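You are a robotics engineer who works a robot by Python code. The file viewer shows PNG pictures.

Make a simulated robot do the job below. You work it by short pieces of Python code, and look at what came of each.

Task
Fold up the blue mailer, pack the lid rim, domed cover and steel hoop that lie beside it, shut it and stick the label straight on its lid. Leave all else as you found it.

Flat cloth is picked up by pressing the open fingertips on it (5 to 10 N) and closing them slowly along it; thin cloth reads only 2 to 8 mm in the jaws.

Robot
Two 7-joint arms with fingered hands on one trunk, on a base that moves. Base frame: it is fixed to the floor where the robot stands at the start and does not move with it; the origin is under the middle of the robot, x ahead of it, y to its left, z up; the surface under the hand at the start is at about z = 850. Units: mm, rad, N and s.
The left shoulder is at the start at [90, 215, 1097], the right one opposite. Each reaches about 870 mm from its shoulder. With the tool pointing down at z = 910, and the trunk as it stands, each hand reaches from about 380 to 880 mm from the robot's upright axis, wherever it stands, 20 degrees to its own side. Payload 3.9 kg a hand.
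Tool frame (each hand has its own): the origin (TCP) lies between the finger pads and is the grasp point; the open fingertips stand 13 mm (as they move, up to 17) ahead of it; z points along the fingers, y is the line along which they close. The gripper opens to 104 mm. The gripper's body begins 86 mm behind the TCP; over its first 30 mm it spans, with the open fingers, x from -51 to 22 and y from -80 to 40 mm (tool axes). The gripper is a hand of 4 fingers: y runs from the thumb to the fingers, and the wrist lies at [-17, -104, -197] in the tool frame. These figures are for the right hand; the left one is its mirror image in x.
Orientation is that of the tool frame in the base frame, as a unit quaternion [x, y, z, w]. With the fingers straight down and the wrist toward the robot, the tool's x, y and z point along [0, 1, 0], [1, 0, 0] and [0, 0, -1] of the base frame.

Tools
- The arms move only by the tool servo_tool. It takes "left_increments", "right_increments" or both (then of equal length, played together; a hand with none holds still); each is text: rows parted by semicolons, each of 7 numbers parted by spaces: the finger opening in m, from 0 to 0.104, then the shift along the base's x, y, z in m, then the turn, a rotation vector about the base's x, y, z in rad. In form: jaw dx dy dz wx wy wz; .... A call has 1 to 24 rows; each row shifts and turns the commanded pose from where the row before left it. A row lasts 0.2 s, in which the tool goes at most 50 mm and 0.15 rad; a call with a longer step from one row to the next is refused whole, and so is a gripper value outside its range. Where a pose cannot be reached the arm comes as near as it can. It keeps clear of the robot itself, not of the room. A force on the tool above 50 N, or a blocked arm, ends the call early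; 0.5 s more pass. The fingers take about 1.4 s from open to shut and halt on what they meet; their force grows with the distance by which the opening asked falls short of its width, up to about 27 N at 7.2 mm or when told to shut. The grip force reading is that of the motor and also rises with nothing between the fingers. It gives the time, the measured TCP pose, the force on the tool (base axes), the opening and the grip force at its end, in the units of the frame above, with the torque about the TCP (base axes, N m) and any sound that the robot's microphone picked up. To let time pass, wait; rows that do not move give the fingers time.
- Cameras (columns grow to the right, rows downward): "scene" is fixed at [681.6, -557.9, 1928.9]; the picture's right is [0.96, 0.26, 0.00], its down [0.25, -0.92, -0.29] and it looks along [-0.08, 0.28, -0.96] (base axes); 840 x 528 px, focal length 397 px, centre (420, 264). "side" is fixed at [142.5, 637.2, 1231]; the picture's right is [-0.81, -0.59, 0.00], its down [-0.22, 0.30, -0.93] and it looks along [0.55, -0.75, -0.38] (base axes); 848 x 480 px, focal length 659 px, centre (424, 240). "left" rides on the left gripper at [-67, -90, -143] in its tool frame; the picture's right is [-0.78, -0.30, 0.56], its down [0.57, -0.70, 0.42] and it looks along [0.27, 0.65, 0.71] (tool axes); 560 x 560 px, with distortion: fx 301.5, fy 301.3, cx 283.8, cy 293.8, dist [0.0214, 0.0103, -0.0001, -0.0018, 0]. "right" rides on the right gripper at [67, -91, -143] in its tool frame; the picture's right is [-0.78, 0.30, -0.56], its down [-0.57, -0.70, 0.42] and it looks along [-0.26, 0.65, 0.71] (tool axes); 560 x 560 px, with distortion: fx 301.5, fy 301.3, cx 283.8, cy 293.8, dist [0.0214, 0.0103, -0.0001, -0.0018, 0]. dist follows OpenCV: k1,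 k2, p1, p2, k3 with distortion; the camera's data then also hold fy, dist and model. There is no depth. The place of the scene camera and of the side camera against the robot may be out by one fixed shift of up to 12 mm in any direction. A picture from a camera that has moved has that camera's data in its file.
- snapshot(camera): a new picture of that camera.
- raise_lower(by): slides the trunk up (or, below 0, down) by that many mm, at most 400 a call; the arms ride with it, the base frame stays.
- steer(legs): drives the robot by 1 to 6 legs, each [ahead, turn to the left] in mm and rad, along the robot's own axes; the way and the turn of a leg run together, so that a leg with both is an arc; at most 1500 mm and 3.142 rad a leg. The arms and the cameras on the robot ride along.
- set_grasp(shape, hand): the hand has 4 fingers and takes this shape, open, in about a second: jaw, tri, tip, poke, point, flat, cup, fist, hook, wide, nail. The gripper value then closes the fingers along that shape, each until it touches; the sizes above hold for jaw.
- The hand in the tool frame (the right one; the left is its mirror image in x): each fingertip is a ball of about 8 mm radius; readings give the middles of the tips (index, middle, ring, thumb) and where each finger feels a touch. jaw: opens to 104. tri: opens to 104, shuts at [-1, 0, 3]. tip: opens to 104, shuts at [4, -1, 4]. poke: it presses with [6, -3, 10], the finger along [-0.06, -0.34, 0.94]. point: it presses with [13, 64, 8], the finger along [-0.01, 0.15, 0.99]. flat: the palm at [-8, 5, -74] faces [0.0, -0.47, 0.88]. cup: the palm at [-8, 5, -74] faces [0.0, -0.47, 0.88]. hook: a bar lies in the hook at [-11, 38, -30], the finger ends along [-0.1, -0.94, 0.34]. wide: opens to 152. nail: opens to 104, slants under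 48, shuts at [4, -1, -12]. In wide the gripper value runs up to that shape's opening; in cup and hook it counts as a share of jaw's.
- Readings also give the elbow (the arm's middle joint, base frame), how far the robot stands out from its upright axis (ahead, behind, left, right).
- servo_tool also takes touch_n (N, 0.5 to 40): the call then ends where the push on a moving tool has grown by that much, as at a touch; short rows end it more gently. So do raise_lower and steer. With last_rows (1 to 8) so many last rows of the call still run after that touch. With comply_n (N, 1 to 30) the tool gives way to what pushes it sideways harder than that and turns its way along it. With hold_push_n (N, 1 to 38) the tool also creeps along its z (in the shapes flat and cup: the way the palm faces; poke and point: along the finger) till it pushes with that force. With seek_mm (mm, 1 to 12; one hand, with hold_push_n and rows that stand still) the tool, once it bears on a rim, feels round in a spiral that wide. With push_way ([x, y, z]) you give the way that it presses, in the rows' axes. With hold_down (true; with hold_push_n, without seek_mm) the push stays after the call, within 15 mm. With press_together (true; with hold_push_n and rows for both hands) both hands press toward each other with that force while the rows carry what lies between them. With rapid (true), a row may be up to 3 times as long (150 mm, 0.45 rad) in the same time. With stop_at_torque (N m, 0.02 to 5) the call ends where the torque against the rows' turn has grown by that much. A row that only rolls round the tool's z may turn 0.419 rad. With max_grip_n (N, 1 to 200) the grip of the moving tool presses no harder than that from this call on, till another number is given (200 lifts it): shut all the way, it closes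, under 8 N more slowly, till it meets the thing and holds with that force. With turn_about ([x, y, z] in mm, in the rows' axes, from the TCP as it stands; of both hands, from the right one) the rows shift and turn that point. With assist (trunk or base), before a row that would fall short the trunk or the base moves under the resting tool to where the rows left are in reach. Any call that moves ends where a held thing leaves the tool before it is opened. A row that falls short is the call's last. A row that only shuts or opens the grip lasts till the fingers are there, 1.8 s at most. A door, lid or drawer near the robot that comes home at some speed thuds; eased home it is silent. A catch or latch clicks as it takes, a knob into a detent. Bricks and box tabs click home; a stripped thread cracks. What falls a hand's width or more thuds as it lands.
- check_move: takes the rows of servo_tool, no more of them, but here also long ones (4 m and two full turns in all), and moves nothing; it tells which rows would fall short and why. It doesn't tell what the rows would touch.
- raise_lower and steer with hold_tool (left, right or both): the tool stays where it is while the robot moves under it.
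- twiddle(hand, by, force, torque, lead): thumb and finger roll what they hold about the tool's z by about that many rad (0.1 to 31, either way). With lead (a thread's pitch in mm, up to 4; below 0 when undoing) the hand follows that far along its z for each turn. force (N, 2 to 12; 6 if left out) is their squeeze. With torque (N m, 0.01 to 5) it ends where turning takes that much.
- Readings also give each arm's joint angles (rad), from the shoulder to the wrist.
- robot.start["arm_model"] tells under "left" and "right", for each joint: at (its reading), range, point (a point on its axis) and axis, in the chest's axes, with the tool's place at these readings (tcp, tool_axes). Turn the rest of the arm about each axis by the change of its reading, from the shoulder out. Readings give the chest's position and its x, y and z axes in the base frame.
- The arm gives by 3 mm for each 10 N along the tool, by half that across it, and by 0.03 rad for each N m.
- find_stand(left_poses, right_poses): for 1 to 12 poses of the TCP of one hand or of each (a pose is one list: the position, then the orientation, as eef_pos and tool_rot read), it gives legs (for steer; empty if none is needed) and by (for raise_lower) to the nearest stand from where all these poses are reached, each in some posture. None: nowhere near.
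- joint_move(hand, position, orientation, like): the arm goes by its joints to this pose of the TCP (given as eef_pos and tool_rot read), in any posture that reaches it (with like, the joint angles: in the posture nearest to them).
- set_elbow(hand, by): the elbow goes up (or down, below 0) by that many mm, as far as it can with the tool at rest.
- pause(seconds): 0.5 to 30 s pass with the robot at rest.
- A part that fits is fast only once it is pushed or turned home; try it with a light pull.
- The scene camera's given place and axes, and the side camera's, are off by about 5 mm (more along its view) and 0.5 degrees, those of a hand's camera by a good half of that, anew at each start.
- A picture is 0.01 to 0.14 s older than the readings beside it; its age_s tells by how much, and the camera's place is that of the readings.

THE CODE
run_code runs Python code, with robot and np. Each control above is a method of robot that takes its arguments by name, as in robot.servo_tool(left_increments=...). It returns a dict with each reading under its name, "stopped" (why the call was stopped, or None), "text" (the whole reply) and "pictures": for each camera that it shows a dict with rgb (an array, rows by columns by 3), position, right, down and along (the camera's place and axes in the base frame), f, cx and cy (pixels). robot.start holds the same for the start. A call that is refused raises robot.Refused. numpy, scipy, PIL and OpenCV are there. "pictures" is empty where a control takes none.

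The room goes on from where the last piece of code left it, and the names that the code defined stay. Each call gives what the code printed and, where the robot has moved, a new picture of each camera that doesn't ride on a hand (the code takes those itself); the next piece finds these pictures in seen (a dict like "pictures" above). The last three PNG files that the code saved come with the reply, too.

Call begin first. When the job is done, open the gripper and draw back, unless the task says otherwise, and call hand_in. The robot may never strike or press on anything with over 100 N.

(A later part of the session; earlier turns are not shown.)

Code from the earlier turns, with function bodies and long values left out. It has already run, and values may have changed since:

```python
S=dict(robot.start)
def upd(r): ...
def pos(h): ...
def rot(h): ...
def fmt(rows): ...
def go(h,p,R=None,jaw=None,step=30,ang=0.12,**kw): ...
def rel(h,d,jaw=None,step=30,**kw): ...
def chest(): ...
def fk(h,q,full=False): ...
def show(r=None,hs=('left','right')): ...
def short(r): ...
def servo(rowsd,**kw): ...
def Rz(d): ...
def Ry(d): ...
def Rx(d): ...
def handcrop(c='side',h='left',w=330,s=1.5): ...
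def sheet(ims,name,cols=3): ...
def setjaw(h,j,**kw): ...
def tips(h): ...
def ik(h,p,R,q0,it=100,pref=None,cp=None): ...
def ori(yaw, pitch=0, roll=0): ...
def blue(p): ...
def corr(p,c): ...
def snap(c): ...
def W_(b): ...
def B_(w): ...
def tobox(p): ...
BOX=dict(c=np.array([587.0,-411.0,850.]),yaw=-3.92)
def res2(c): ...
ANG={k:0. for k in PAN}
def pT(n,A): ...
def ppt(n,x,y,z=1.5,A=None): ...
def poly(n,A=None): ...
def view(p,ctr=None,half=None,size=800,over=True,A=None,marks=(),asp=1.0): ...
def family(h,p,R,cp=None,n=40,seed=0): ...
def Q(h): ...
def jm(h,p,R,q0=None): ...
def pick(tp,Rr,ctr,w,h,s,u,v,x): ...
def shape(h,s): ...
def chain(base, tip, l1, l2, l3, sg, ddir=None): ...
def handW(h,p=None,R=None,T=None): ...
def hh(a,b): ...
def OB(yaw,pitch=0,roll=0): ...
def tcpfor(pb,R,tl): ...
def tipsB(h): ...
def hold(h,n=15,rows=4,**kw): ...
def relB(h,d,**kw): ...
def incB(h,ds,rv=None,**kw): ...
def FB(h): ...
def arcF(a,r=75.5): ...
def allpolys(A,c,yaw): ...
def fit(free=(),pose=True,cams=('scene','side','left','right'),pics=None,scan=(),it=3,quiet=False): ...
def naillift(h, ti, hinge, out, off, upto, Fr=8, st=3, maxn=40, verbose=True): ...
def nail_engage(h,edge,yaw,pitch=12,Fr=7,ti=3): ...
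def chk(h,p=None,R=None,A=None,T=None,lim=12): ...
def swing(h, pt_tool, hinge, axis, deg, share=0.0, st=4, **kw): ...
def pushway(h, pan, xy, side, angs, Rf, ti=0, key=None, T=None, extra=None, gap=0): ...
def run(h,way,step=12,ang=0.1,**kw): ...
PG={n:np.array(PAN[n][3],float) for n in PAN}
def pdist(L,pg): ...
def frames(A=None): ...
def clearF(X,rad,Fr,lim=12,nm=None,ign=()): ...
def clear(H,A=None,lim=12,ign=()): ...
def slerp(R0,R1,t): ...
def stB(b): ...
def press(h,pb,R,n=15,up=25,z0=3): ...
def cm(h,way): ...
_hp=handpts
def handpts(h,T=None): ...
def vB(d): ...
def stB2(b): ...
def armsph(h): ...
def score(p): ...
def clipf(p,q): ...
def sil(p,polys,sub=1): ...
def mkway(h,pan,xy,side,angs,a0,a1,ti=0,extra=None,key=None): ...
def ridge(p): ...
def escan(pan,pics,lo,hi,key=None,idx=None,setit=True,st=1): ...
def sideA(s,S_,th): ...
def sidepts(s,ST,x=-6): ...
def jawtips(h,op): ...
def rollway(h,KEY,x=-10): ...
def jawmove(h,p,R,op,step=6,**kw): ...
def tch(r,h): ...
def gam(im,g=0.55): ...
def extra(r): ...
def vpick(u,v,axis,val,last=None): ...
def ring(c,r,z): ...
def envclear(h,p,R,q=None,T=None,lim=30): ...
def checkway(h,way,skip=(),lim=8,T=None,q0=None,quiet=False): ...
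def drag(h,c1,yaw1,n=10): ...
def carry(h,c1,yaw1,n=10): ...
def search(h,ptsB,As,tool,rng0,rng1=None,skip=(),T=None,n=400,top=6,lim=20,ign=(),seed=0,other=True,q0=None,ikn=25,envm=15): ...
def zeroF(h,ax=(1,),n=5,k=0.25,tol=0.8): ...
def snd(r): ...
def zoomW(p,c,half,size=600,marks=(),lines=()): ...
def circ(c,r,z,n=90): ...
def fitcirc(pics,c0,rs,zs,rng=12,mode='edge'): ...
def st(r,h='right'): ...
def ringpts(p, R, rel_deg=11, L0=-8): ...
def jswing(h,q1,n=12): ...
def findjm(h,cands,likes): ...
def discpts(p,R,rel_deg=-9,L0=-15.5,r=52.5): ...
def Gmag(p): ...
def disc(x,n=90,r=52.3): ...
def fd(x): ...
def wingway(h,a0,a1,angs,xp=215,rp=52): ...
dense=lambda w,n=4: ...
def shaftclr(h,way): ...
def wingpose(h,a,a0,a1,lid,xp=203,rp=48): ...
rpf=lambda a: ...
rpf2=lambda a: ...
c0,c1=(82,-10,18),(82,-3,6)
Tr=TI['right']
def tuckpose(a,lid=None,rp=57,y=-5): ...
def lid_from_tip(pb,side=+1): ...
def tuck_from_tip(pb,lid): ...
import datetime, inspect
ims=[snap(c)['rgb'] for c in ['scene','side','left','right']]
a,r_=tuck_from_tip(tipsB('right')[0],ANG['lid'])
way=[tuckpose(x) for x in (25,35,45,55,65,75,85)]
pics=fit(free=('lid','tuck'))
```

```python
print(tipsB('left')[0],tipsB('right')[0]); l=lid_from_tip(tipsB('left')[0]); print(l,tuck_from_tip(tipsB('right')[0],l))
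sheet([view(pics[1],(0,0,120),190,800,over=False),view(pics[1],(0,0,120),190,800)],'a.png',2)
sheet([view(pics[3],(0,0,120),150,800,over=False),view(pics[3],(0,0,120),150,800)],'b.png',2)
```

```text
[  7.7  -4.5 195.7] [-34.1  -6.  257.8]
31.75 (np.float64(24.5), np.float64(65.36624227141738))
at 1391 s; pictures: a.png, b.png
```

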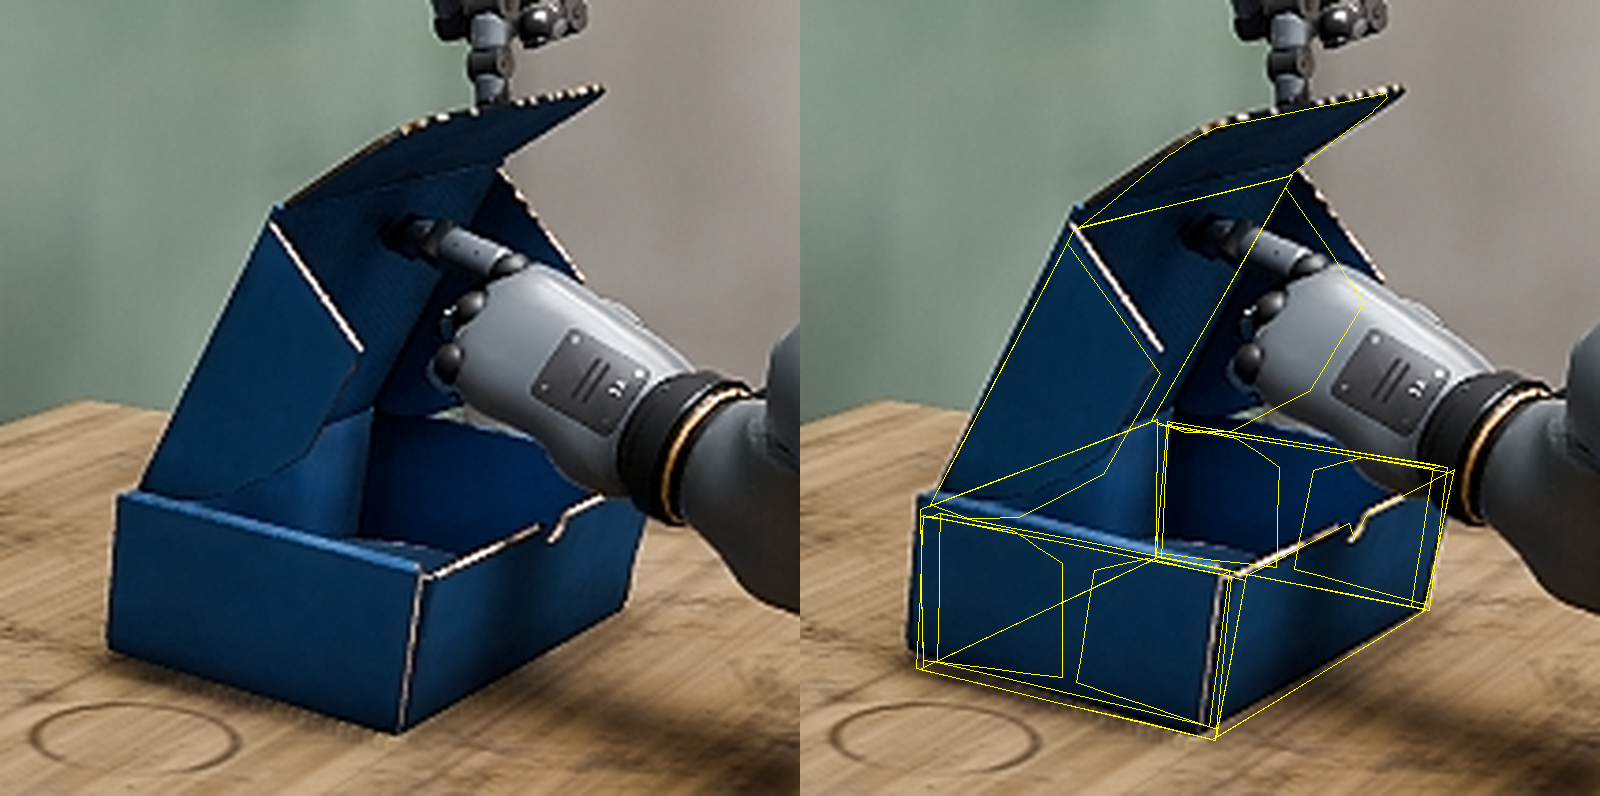

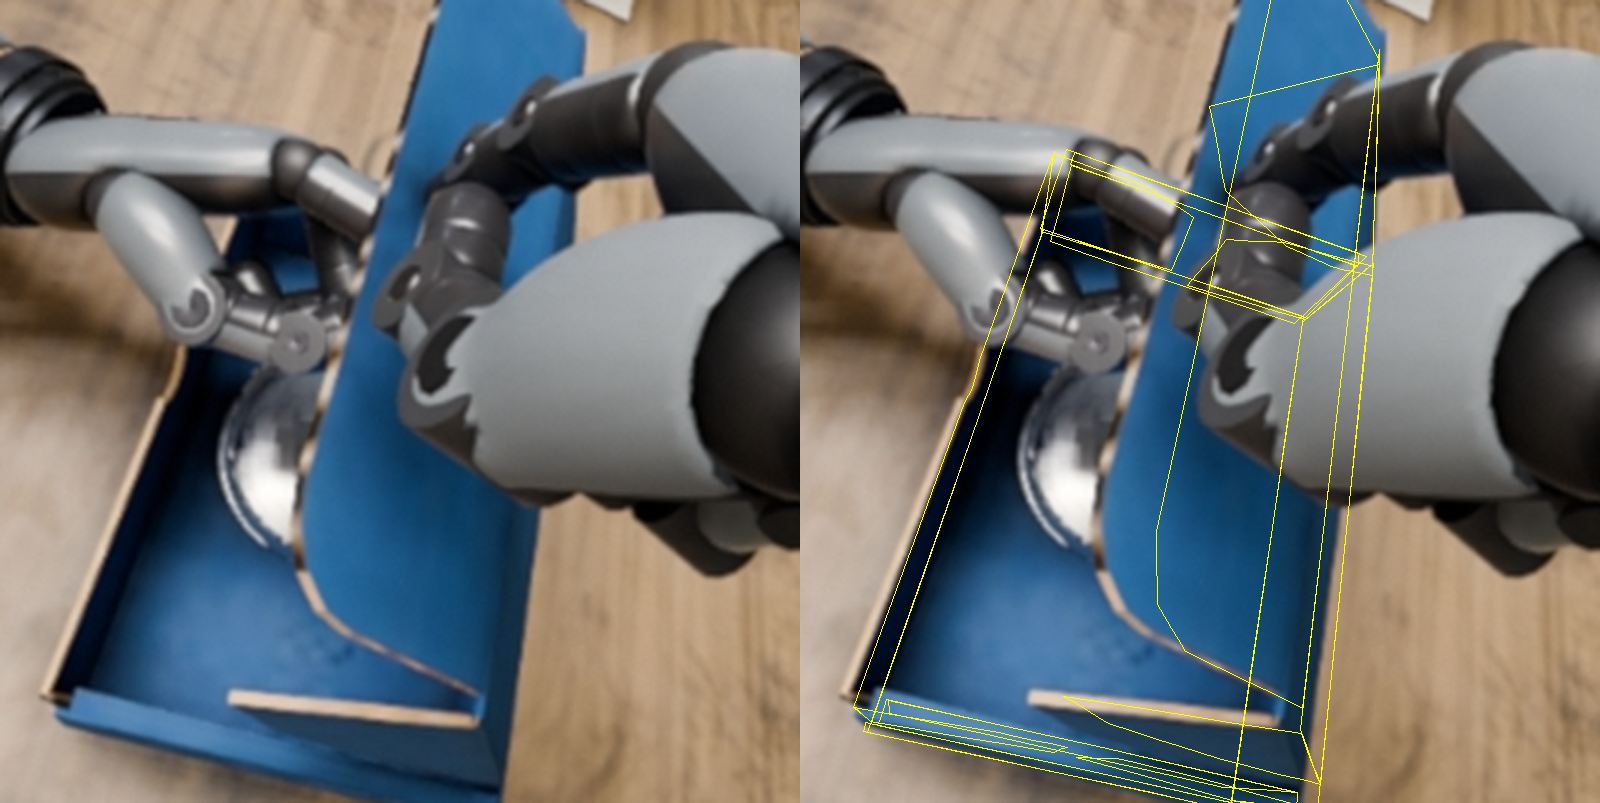

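```python
def relB_(h,d,step=5,**kw):
    return go(h,pos(h)+Rz(BOX['yaw']).apply(np.array(d,float)),rot(h),step=step,**kw)
r=relB_('left',(0,0,-7),step=3); print(FB('left'),FB('right'))
r=relB_('right',(22,0,14),step=4); print(FB('left'),FB('right'))
r=relB_('right',(18,0,10),step=6); print(FB('left'),FB('right'))
pics=fit(free=('lid','tuck'))
print(tipsB('left')[0],lid_from_tip(tipsB('left')[0]),tipsB('right')[0])
sheet([view(pics[0],(0,0,130),200,700),view(pics[1],(0,0,130),200,700),view(pics[2],size=700),view(pics[3],(0,0,120),170,700)],'a.png',2)
```

```text
[-3.7 -0.3 -2.6] [ 4.2 -0.1  2.9]
[-0.3 -0.1 -0.2] [ 0.8 -0.2  0.8]
[0.4 0.4 0.1] [0.3 1.  0.4]
box [ 635.  -447.4] -2.35 {'lid': 24, 'tuck': 9}
[  4.7  -4.9 189.6] 34.25 [  1.3  -7.2 278.3]
at 1395 s; pictures: scene, side, a.png
```

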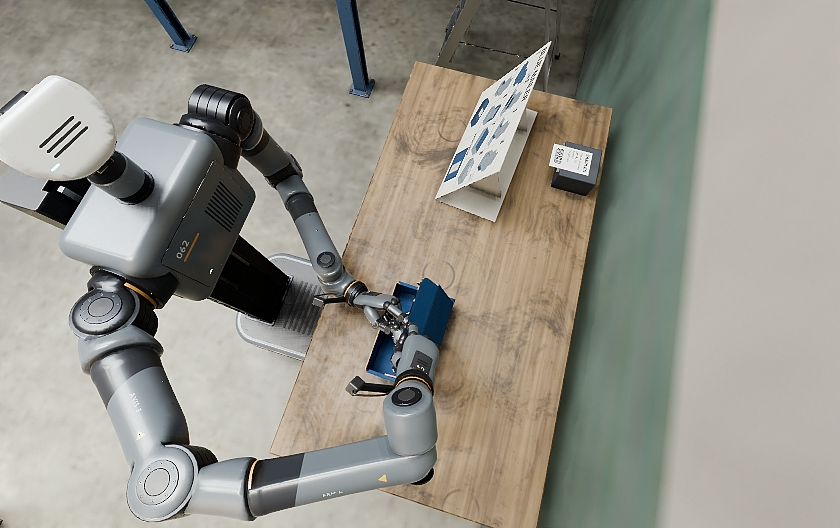

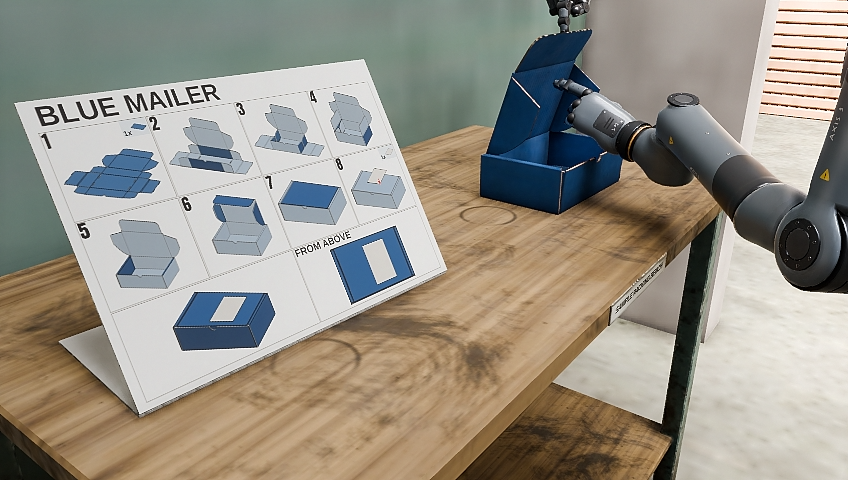

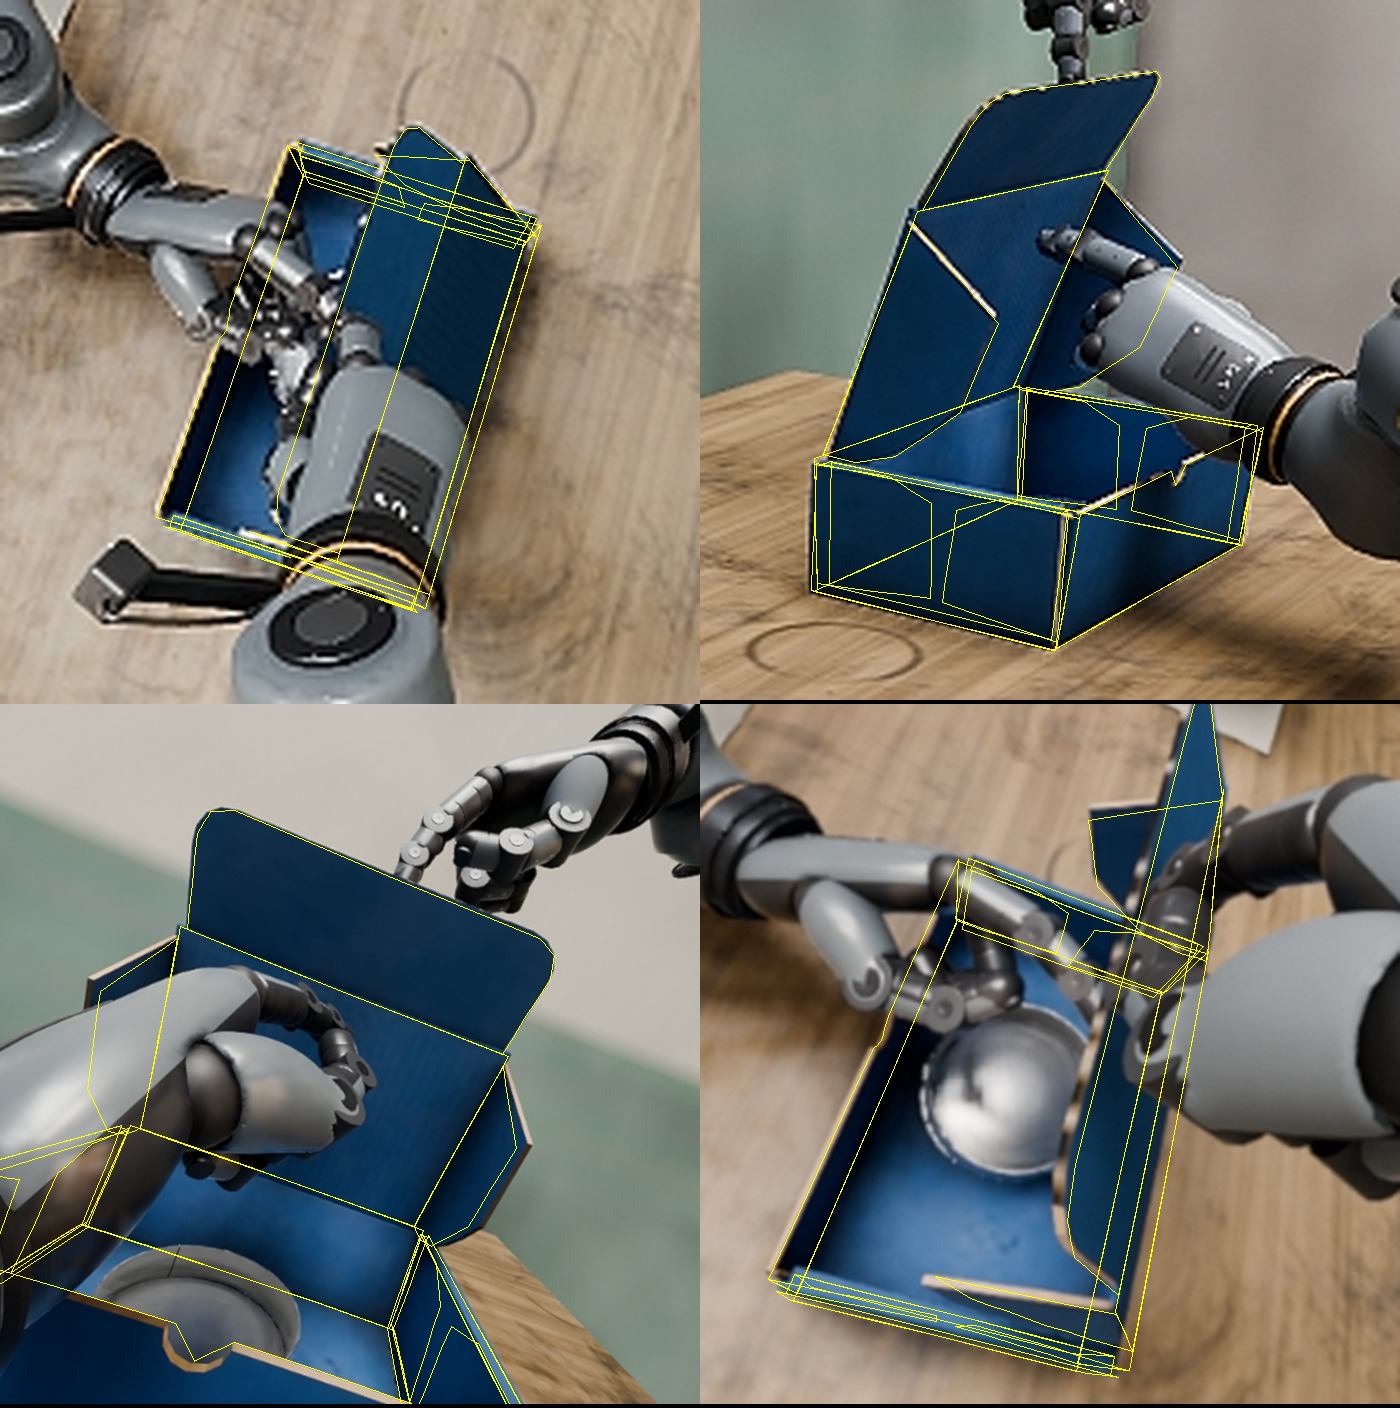

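```python
Tl=np.array(S['left_fingertips'][0]); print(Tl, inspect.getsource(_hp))
pL=ppt('lid',291,-3,11.5,{'lid':25}); print(pL)
import time; t0=time.time()
res=[]
pts,rad,nm=handpts('left'); k=np.linalg.norm(pts-Tl,axis=1)>12
for yaw in (-36,-26,-16):
  for pit in (60,70,80,90,100):
    for roll in (-80,-65,-50,-35,-20):
        R=OB(yaw,pit,roll); p=tcpfor(pL,R,Tl); H=(p+R.apply(pts[k]),rad[k],nm[k])
        c=clear(H,{'lid':26,'tuck':0},10); c0_=min([10]+[v[0] for n,v in c.items()])
        if c0_<2: continue
        am=0
        for a in range(50,101,5):
            c=clear(H,{'lid':26,'tuck':a},10)
            if 'tuck' in c and c['tuck'][0]<0: break
            am=a
        q,e,m,el=ik('left',p,R,Q('left'),60)
        zmin=(H[0][:,2]-H[1]).min()-850
        res.append((am,round(c0_),round(m,2),round(e,1),yaw,pit,roll,round(zmin)))
res.sort(reverse=True)
for r_ in res[:25]: print(r_)
print(time.time()-t0)
```

```text
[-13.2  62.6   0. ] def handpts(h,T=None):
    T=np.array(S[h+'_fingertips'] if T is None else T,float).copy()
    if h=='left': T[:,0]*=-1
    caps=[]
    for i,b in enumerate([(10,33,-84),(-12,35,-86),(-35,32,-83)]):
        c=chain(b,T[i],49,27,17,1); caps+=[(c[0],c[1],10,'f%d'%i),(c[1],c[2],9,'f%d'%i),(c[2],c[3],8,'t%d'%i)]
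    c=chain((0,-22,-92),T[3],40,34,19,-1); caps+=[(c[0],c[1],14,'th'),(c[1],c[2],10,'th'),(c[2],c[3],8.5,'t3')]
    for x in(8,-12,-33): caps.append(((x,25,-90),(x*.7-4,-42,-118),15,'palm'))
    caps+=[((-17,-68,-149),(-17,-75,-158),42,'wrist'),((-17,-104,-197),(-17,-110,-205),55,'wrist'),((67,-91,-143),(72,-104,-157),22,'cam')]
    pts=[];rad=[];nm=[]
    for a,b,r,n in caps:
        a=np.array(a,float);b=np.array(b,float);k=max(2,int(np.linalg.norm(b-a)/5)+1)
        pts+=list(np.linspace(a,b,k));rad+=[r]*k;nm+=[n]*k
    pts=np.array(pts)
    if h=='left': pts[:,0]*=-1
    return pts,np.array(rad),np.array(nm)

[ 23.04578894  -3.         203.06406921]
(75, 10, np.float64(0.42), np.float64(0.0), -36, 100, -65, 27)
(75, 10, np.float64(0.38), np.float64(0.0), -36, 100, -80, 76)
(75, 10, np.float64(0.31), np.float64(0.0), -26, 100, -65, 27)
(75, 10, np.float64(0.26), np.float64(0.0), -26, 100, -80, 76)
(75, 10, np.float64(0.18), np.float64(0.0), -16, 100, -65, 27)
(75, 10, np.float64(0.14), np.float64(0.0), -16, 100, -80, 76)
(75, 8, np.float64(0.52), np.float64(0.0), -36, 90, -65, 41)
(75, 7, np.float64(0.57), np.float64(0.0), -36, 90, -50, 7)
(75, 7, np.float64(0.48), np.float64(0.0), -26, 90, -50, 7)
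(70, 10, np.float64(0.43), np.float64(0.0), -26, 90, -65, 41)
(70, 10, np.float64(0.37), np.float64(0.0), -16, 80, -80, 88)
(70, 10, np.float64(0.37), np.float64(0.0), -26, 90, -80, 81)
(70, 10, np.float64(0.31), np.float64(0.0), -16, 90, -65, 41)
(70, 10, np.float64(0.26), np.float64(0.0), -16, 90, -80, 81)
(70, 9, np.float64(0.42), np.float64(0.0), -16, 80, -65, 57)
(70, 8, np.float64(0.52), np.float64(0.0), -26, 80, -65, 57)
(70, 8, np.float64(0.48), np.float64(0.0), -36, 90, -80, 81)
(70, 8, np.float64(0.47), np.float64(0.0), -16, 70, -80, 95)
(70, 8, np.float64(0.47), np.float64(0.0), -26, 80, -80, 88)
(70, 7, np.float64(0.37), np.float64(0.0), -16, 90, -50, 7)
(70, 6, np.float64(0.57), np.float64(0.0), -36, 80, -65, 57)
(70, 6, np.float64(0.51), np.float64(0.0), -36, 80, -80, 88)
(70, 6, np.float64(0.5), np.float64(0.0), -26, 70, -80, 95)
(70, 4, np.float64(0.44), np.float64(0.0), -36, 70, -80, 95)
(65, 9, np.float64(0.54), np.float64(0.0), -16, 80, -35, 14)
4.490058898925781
at 1395 s; pictures: none, as the robot has not moved
```

```python
RL=OB(-32,88,-66)
pL0=ppt('lid',291,-3,17,{'lid':24}); pL=ppt('lid',291,-3,11,{'lid':24})
way=[(tcpfor(pL0,RL,Tl),RL)]
dw=[(pos('left')+(way[0][0]-pos('left'))*s,slerp(rot('left'),RL,s)) for s in np.linspace(0,1,6)]
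checkway('left',dw,lim=8); print(ik('left',*way[0],Q('left'),60)[1:], S['left_elbow'] if 'left_elbow' in S else [k for k in S if 'elbow' in k])
cm('left',way)
r=run('left',way,step=5,ang=0.05); print(r['stopped'],tipsB('left')[0],FB('left'))
r=run('left',[(tcpfor(pL,RL,Tl),RL)],step=3); print(r['stopped'],tipsB('left')[0],FB('left'))
pics=fit(free=('lid','tuck'))
print(lid_from_tip(tipsB('left')[0]))
sheet([view(pics[1],(0,0,130),200,700),view(pics[2],size=700)],'a.png',2)
```

```text
hands (60, 't0', 'f0', 5) near {'lid': (4.8, 't0', 5)} ik margin 0.51 err 0.0
(np.float64(6.016882997519184e-07), np.float64(0.5028974517300095), array([ 218.18668422, -153.03076019,  966.24209561])) [164.6, -113.5, 962.7]
every row is in reach
left fingertips at the last pose, as now bent (base frame): [[655.0, -451.0, 1051.0], [578.0, -461.0, 1002.0], [576.0, -454.0, 983.0], [615.0, -461.0, 1043.0]]
None [ 20.6  -4.  201.7] [0.2 0.1 0.4]
None [ 23.5  -2.7 203.3] [-2.4 -0.2 -1. ]
box [ 636.8 -448.2] -1.5 {'lid': 24, 'tuck': 9}
25.25
at 1398 s; pictures: scene, side, a.png
```

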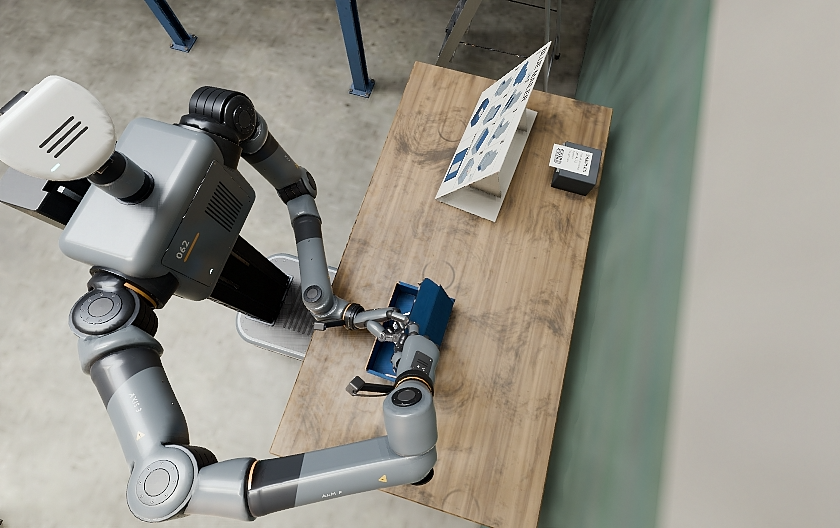

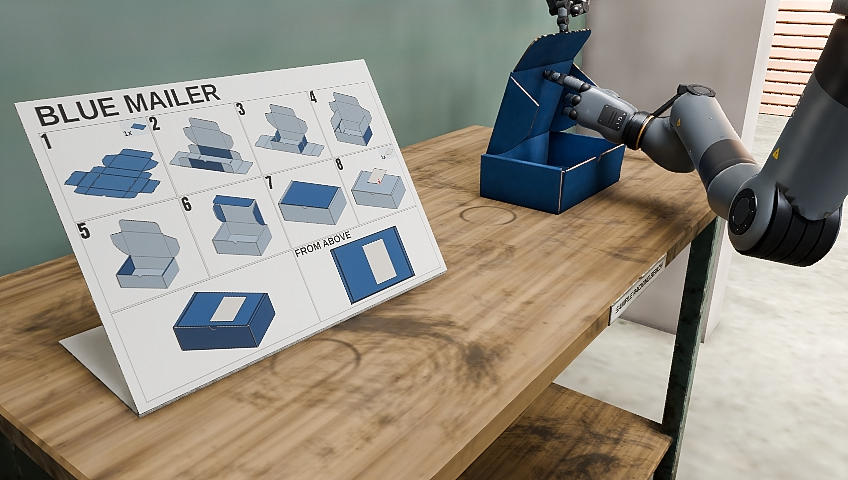

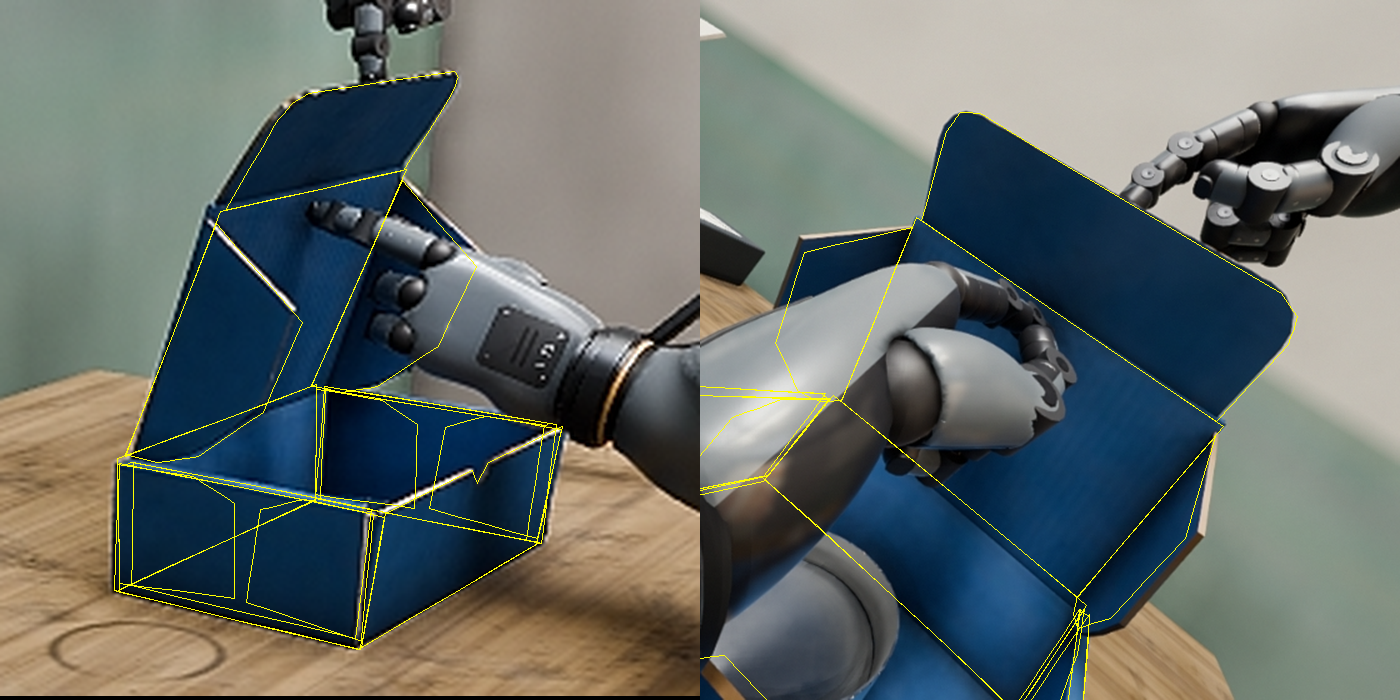

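```python
r=run('left',[(tcpfor(ppt('lid',291,-3,11,{'lid':28}),RL,Tl),RL)],step=4)
ANG['lid']=28
way=[tuckpose(x,rp=56) for x in (0,10,20,30,40,50,60,70)]
checkway('right',way,skip=('t0',),lim=6)
for x in (0,12,24,34,44):
    r=run('right',[tuckpose(x,rp=56)],step=5,ang=0.05)
    print(x,r['stopped'],tipsB('right')[0],FB('right'),tipsB('left')[0],FB('left'))
pics=fit(free=('lid','tuck'),scan=('tuck',))
l=lid_from_tip(tipsB('left')[0]); print(l,tuck_from_tip(tipsB('right')[0],l))
sheet([view(pics[1],(0,0,130),200,700),view(pics[2],size=700)],'a.png',2)
```

```text
hands (16, 't3', 't0', 7) near {} ik margin 0.54 err 0.0
0 None [  5.7  -7.7 269.2] [0.7 0.8 0.1] [ 19.3  -4.2 199.8] [-0.4  0.2 -0.4]
12 None [ -2.3  -6.2 266.3] [ 1.4 -0.2  0.9] [ 18.7  -4.3 199.7] [-1.2  0.6 -0.3]
24 None [-14.   -6.1 260.3] [ 3.4 -0.7  1.2] [ 16.2  -4.6 199.6] [-6.   0.7 -1.4]
34 None [-24.3  -6.  253.1] [3.8 0.2 2.6] [ 14.4  -3.4 198.5] [-5.7  0.2 -4. ]
44 None [-27.6  -6.1 243.3] [2.4 0.4 3.4] [ 18.   -1.4 198.2] [-4.5 -0.2 -2.7]
box [ 643.7 -446.8] -0.37 {'lid': 29, 'tuck': 45}
30.0 (np.float64(41.5), np.float64(58.558705674542864))
at 1404 s; pictures: scene, side, a.png
```

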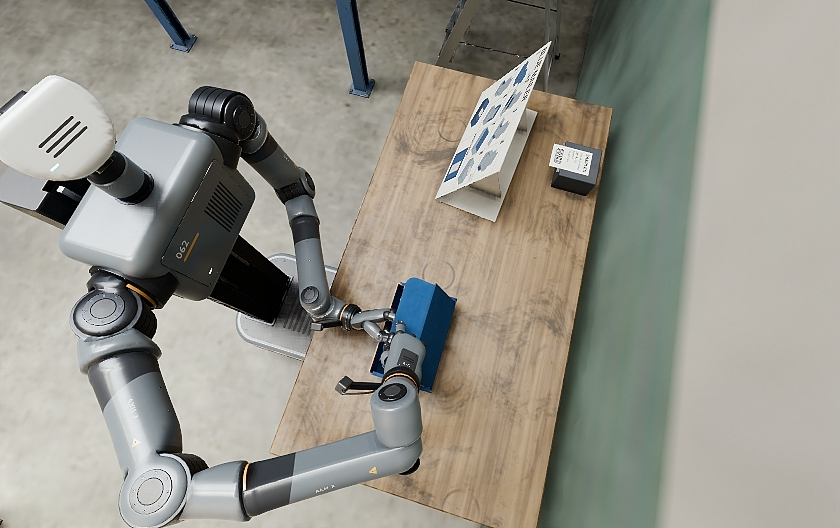

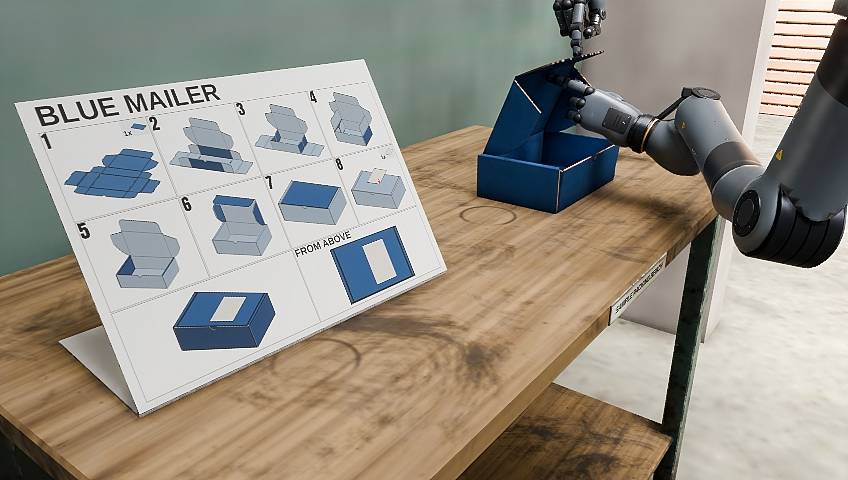

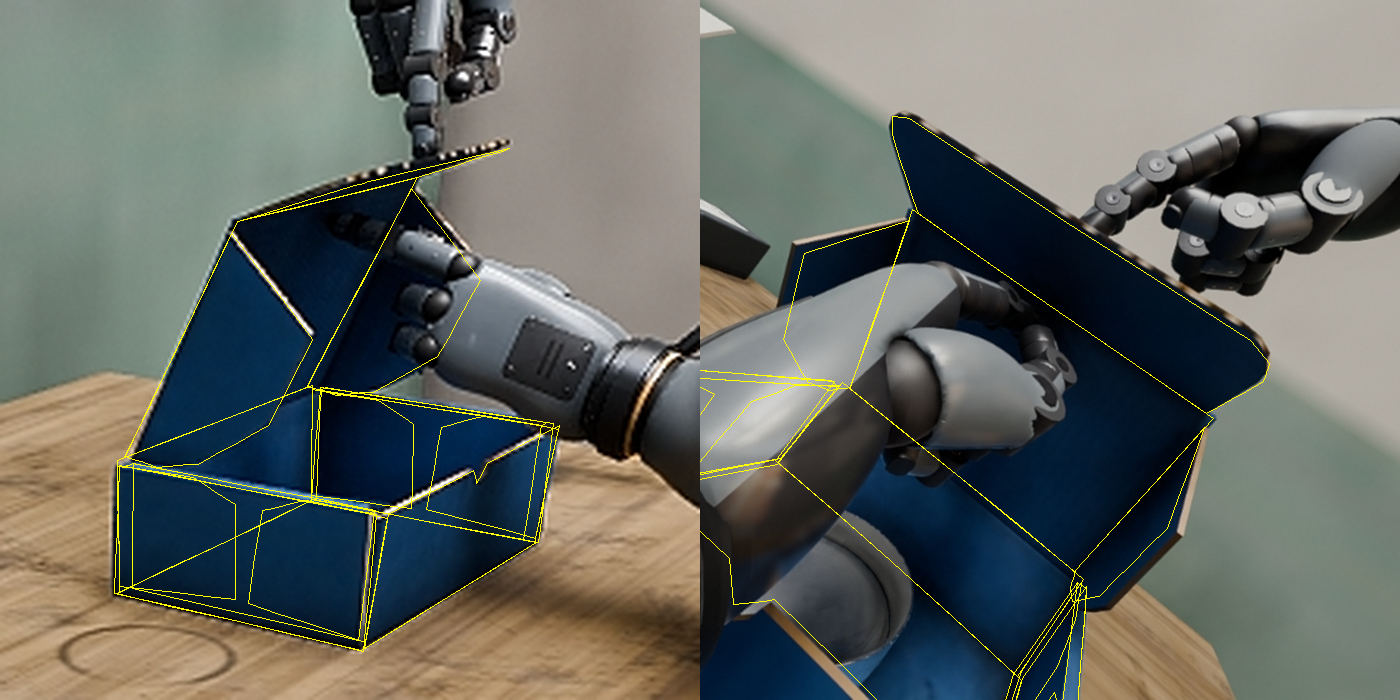

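```python
ANG['lid']=29.5
for x in (52,60,68,74):
    r=run('right',[tuckpose(x,rp=56)],step=5,ang=0.05)
    l=lid_from_tip(tipsB('left')[0])
    print(x,r['stopped'],tipsB('right')[0],FB('right'),tipsB('left')[0],FB('left'),l,tuck_from_tip(tipsB('right')[0],l),r.get('left_touch'))
    if np.linalg.norm(FB('right'))>8: break
pics=fit(free=('lid','tuck'),scan=('tuck',))
l=lid_from_tip(tipsB('left')[0]); print(l,tuck_from_tip(tipsB('right')[0],l))
sheet([view(pics[1],(0,0,130),200,700),view(pics[2],size=700)],'a.png',2)
```

```text
52 None [-37.2  -4.9 233.6] [-0.8 -0.2  4.2] [ 10.3  -4.  200.2] [-2.2 -0.9 -0.9] 30.0 (np.float64(51.5), np.float64(56.555874957511946)) [[-18.6, 68.9, 6.5], None, None, None]
60 None [-36.9  -7.5 227.4] [-1.4  0.1  4.5] [ 10.2  -3.9 200.7] [-0.2 -0.  -0.5] 30.0 (np.float64(58.0), np.float64(54.23406165420295)) [[-18.6, 68.8, 6.4], None, None, None]
68 None [-38.1  -4.6 217.3] [-0.8 -1.1  4.4] [  9.8  -3.9 200.7] [-2.3  0.8 -1.6] 30.25 (np.float64(68.0), np.float64(53.0784555981723)) [[-17.8, 68.8, 6.5], None, None, None]
74 None [-40.2  -7.3 213.8] [ 0.4 -1.   4.7] [  9.5  -4.3 199.9] [-3.4  1.4 -1.7] 30.5 (np.float64(71.0), np.float64(54.4073285283489)) [[-18.4, 68.1, 5.6], None, None, None]
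box [ 644.2 -445.9] -0.21 {'lid': 30, 'tuck': 71}
30.5 (np.float64(71.0), np.float64(54.80390647289846))
at 1408 s; pictures: scene, side, a.png
```

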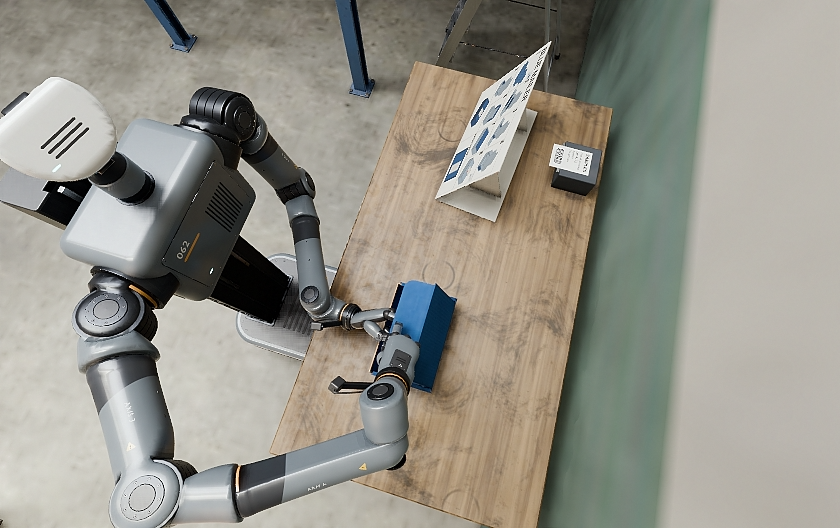

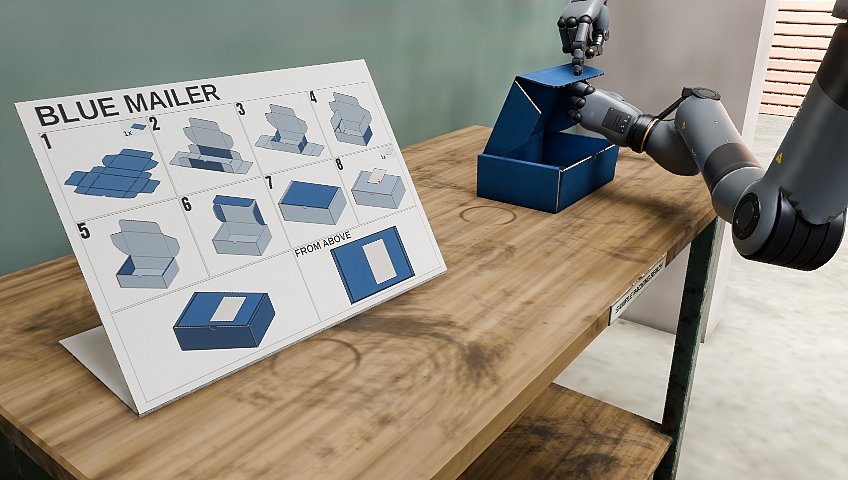

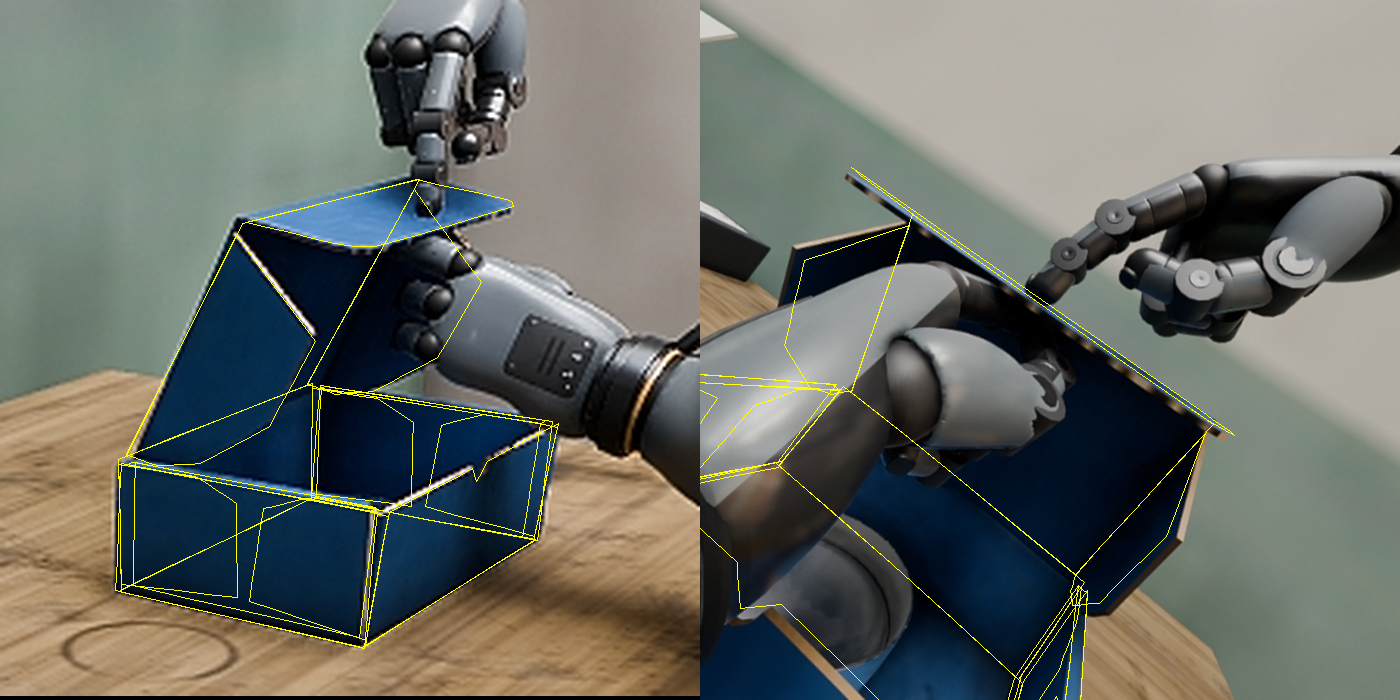

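```python
for x in (62,50,35):
    r=run('right',[tuckpose(x,lid=27,rp=55)],step=5,ang=0.05); print(x,FB('right'),FB('left'))
r=relB_('right',(0,0,25),step=10)
pics=fit(free=('lid','tuck'),scan=('tuck',))
pb=tipsB('left')[0]
way=[(tcpfor(pb+np.array(d),RL,Tl),RL) for d in [(-20,3,-6),(-50,10,-6),(-90,25,0),(-130,50,20),(-150,80,60)]]
checkway('left',dense([(pos('left'),rot('left'))]+way) ,lim=12); cm('left',way)
```

```text
62 [-0.8  0.4  2.7] [ 0.9  0.6 -0.4]
50 [-0.6 -0.   0.5] [-1.   0.2  0.2]
35 [ 0.9  0.1 -0.5] [-0.4  0.3  0.6]
box [ 643.8 -446.9] 0.1 {'lid': 20, 'tuck': 187}
hands (64, 't0', 'f0', 0) near {} ik margin 0.09 err 0.0
every row is in reach
left fingertips at the last pose, as now bent (base frame): [[504.0, -373.0, 1109.0], [427.0, -383.0, 1060.0], [425.0, -376.0, 1041.0], [464.0, -383.0, 1101.0]]
at 1413 s; pictures: scene, side
```

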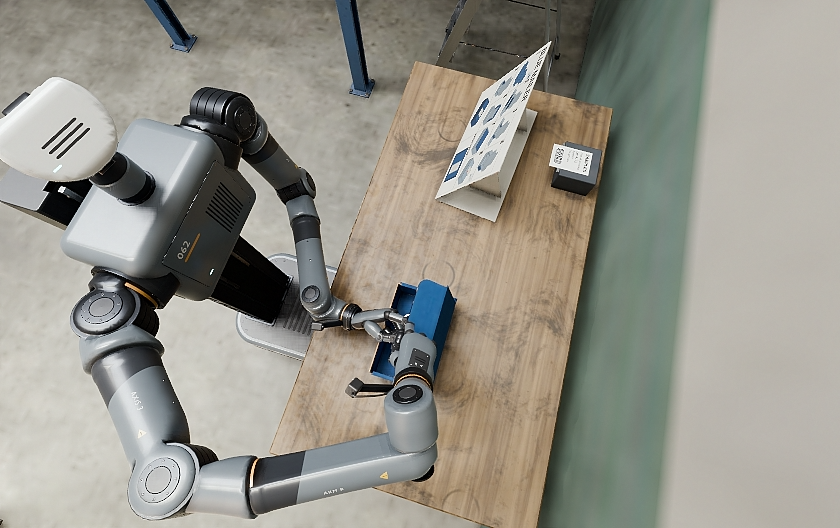

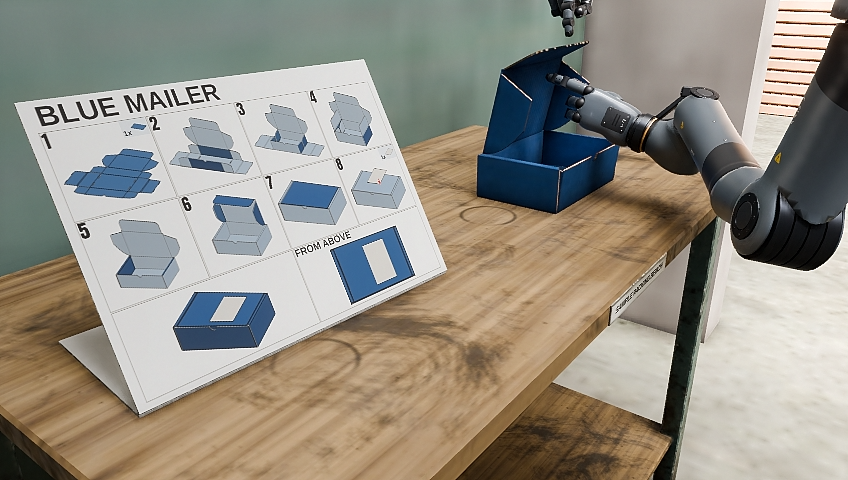

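```python
ANG['tuck']=52; pics=fit(free=('lid','tuck'),pics=pics)
checkway('left',dense([(pos('left'),rot('left'))]+way[:3]) ,lim=12)
r=run('left',way[:3],step=12); print(FB('left'))
pics=fit(free=('lid','tuck'))
sheet([view(pics[2],size=900,over=False),view(pics[2],size=900)],'a.png',2)
sheet([view(pics[3],size=900,over=False),view(pics[3],size=900)],'b.png',2)
```

```text
box [ 645.2 -447.8] -0.27 {'lid': 20, 'tuck': 46}
hands (64, 't0', 'f0', 0) near {} ik margin 0.47 err 0.0
[-1.   0.4 -0.6]
box [ 645.2 -447.8] -0.58 {'lid': 20, 'tuck': 46}
at 1415 s; pictures: scene, side, a.png, b.png
```

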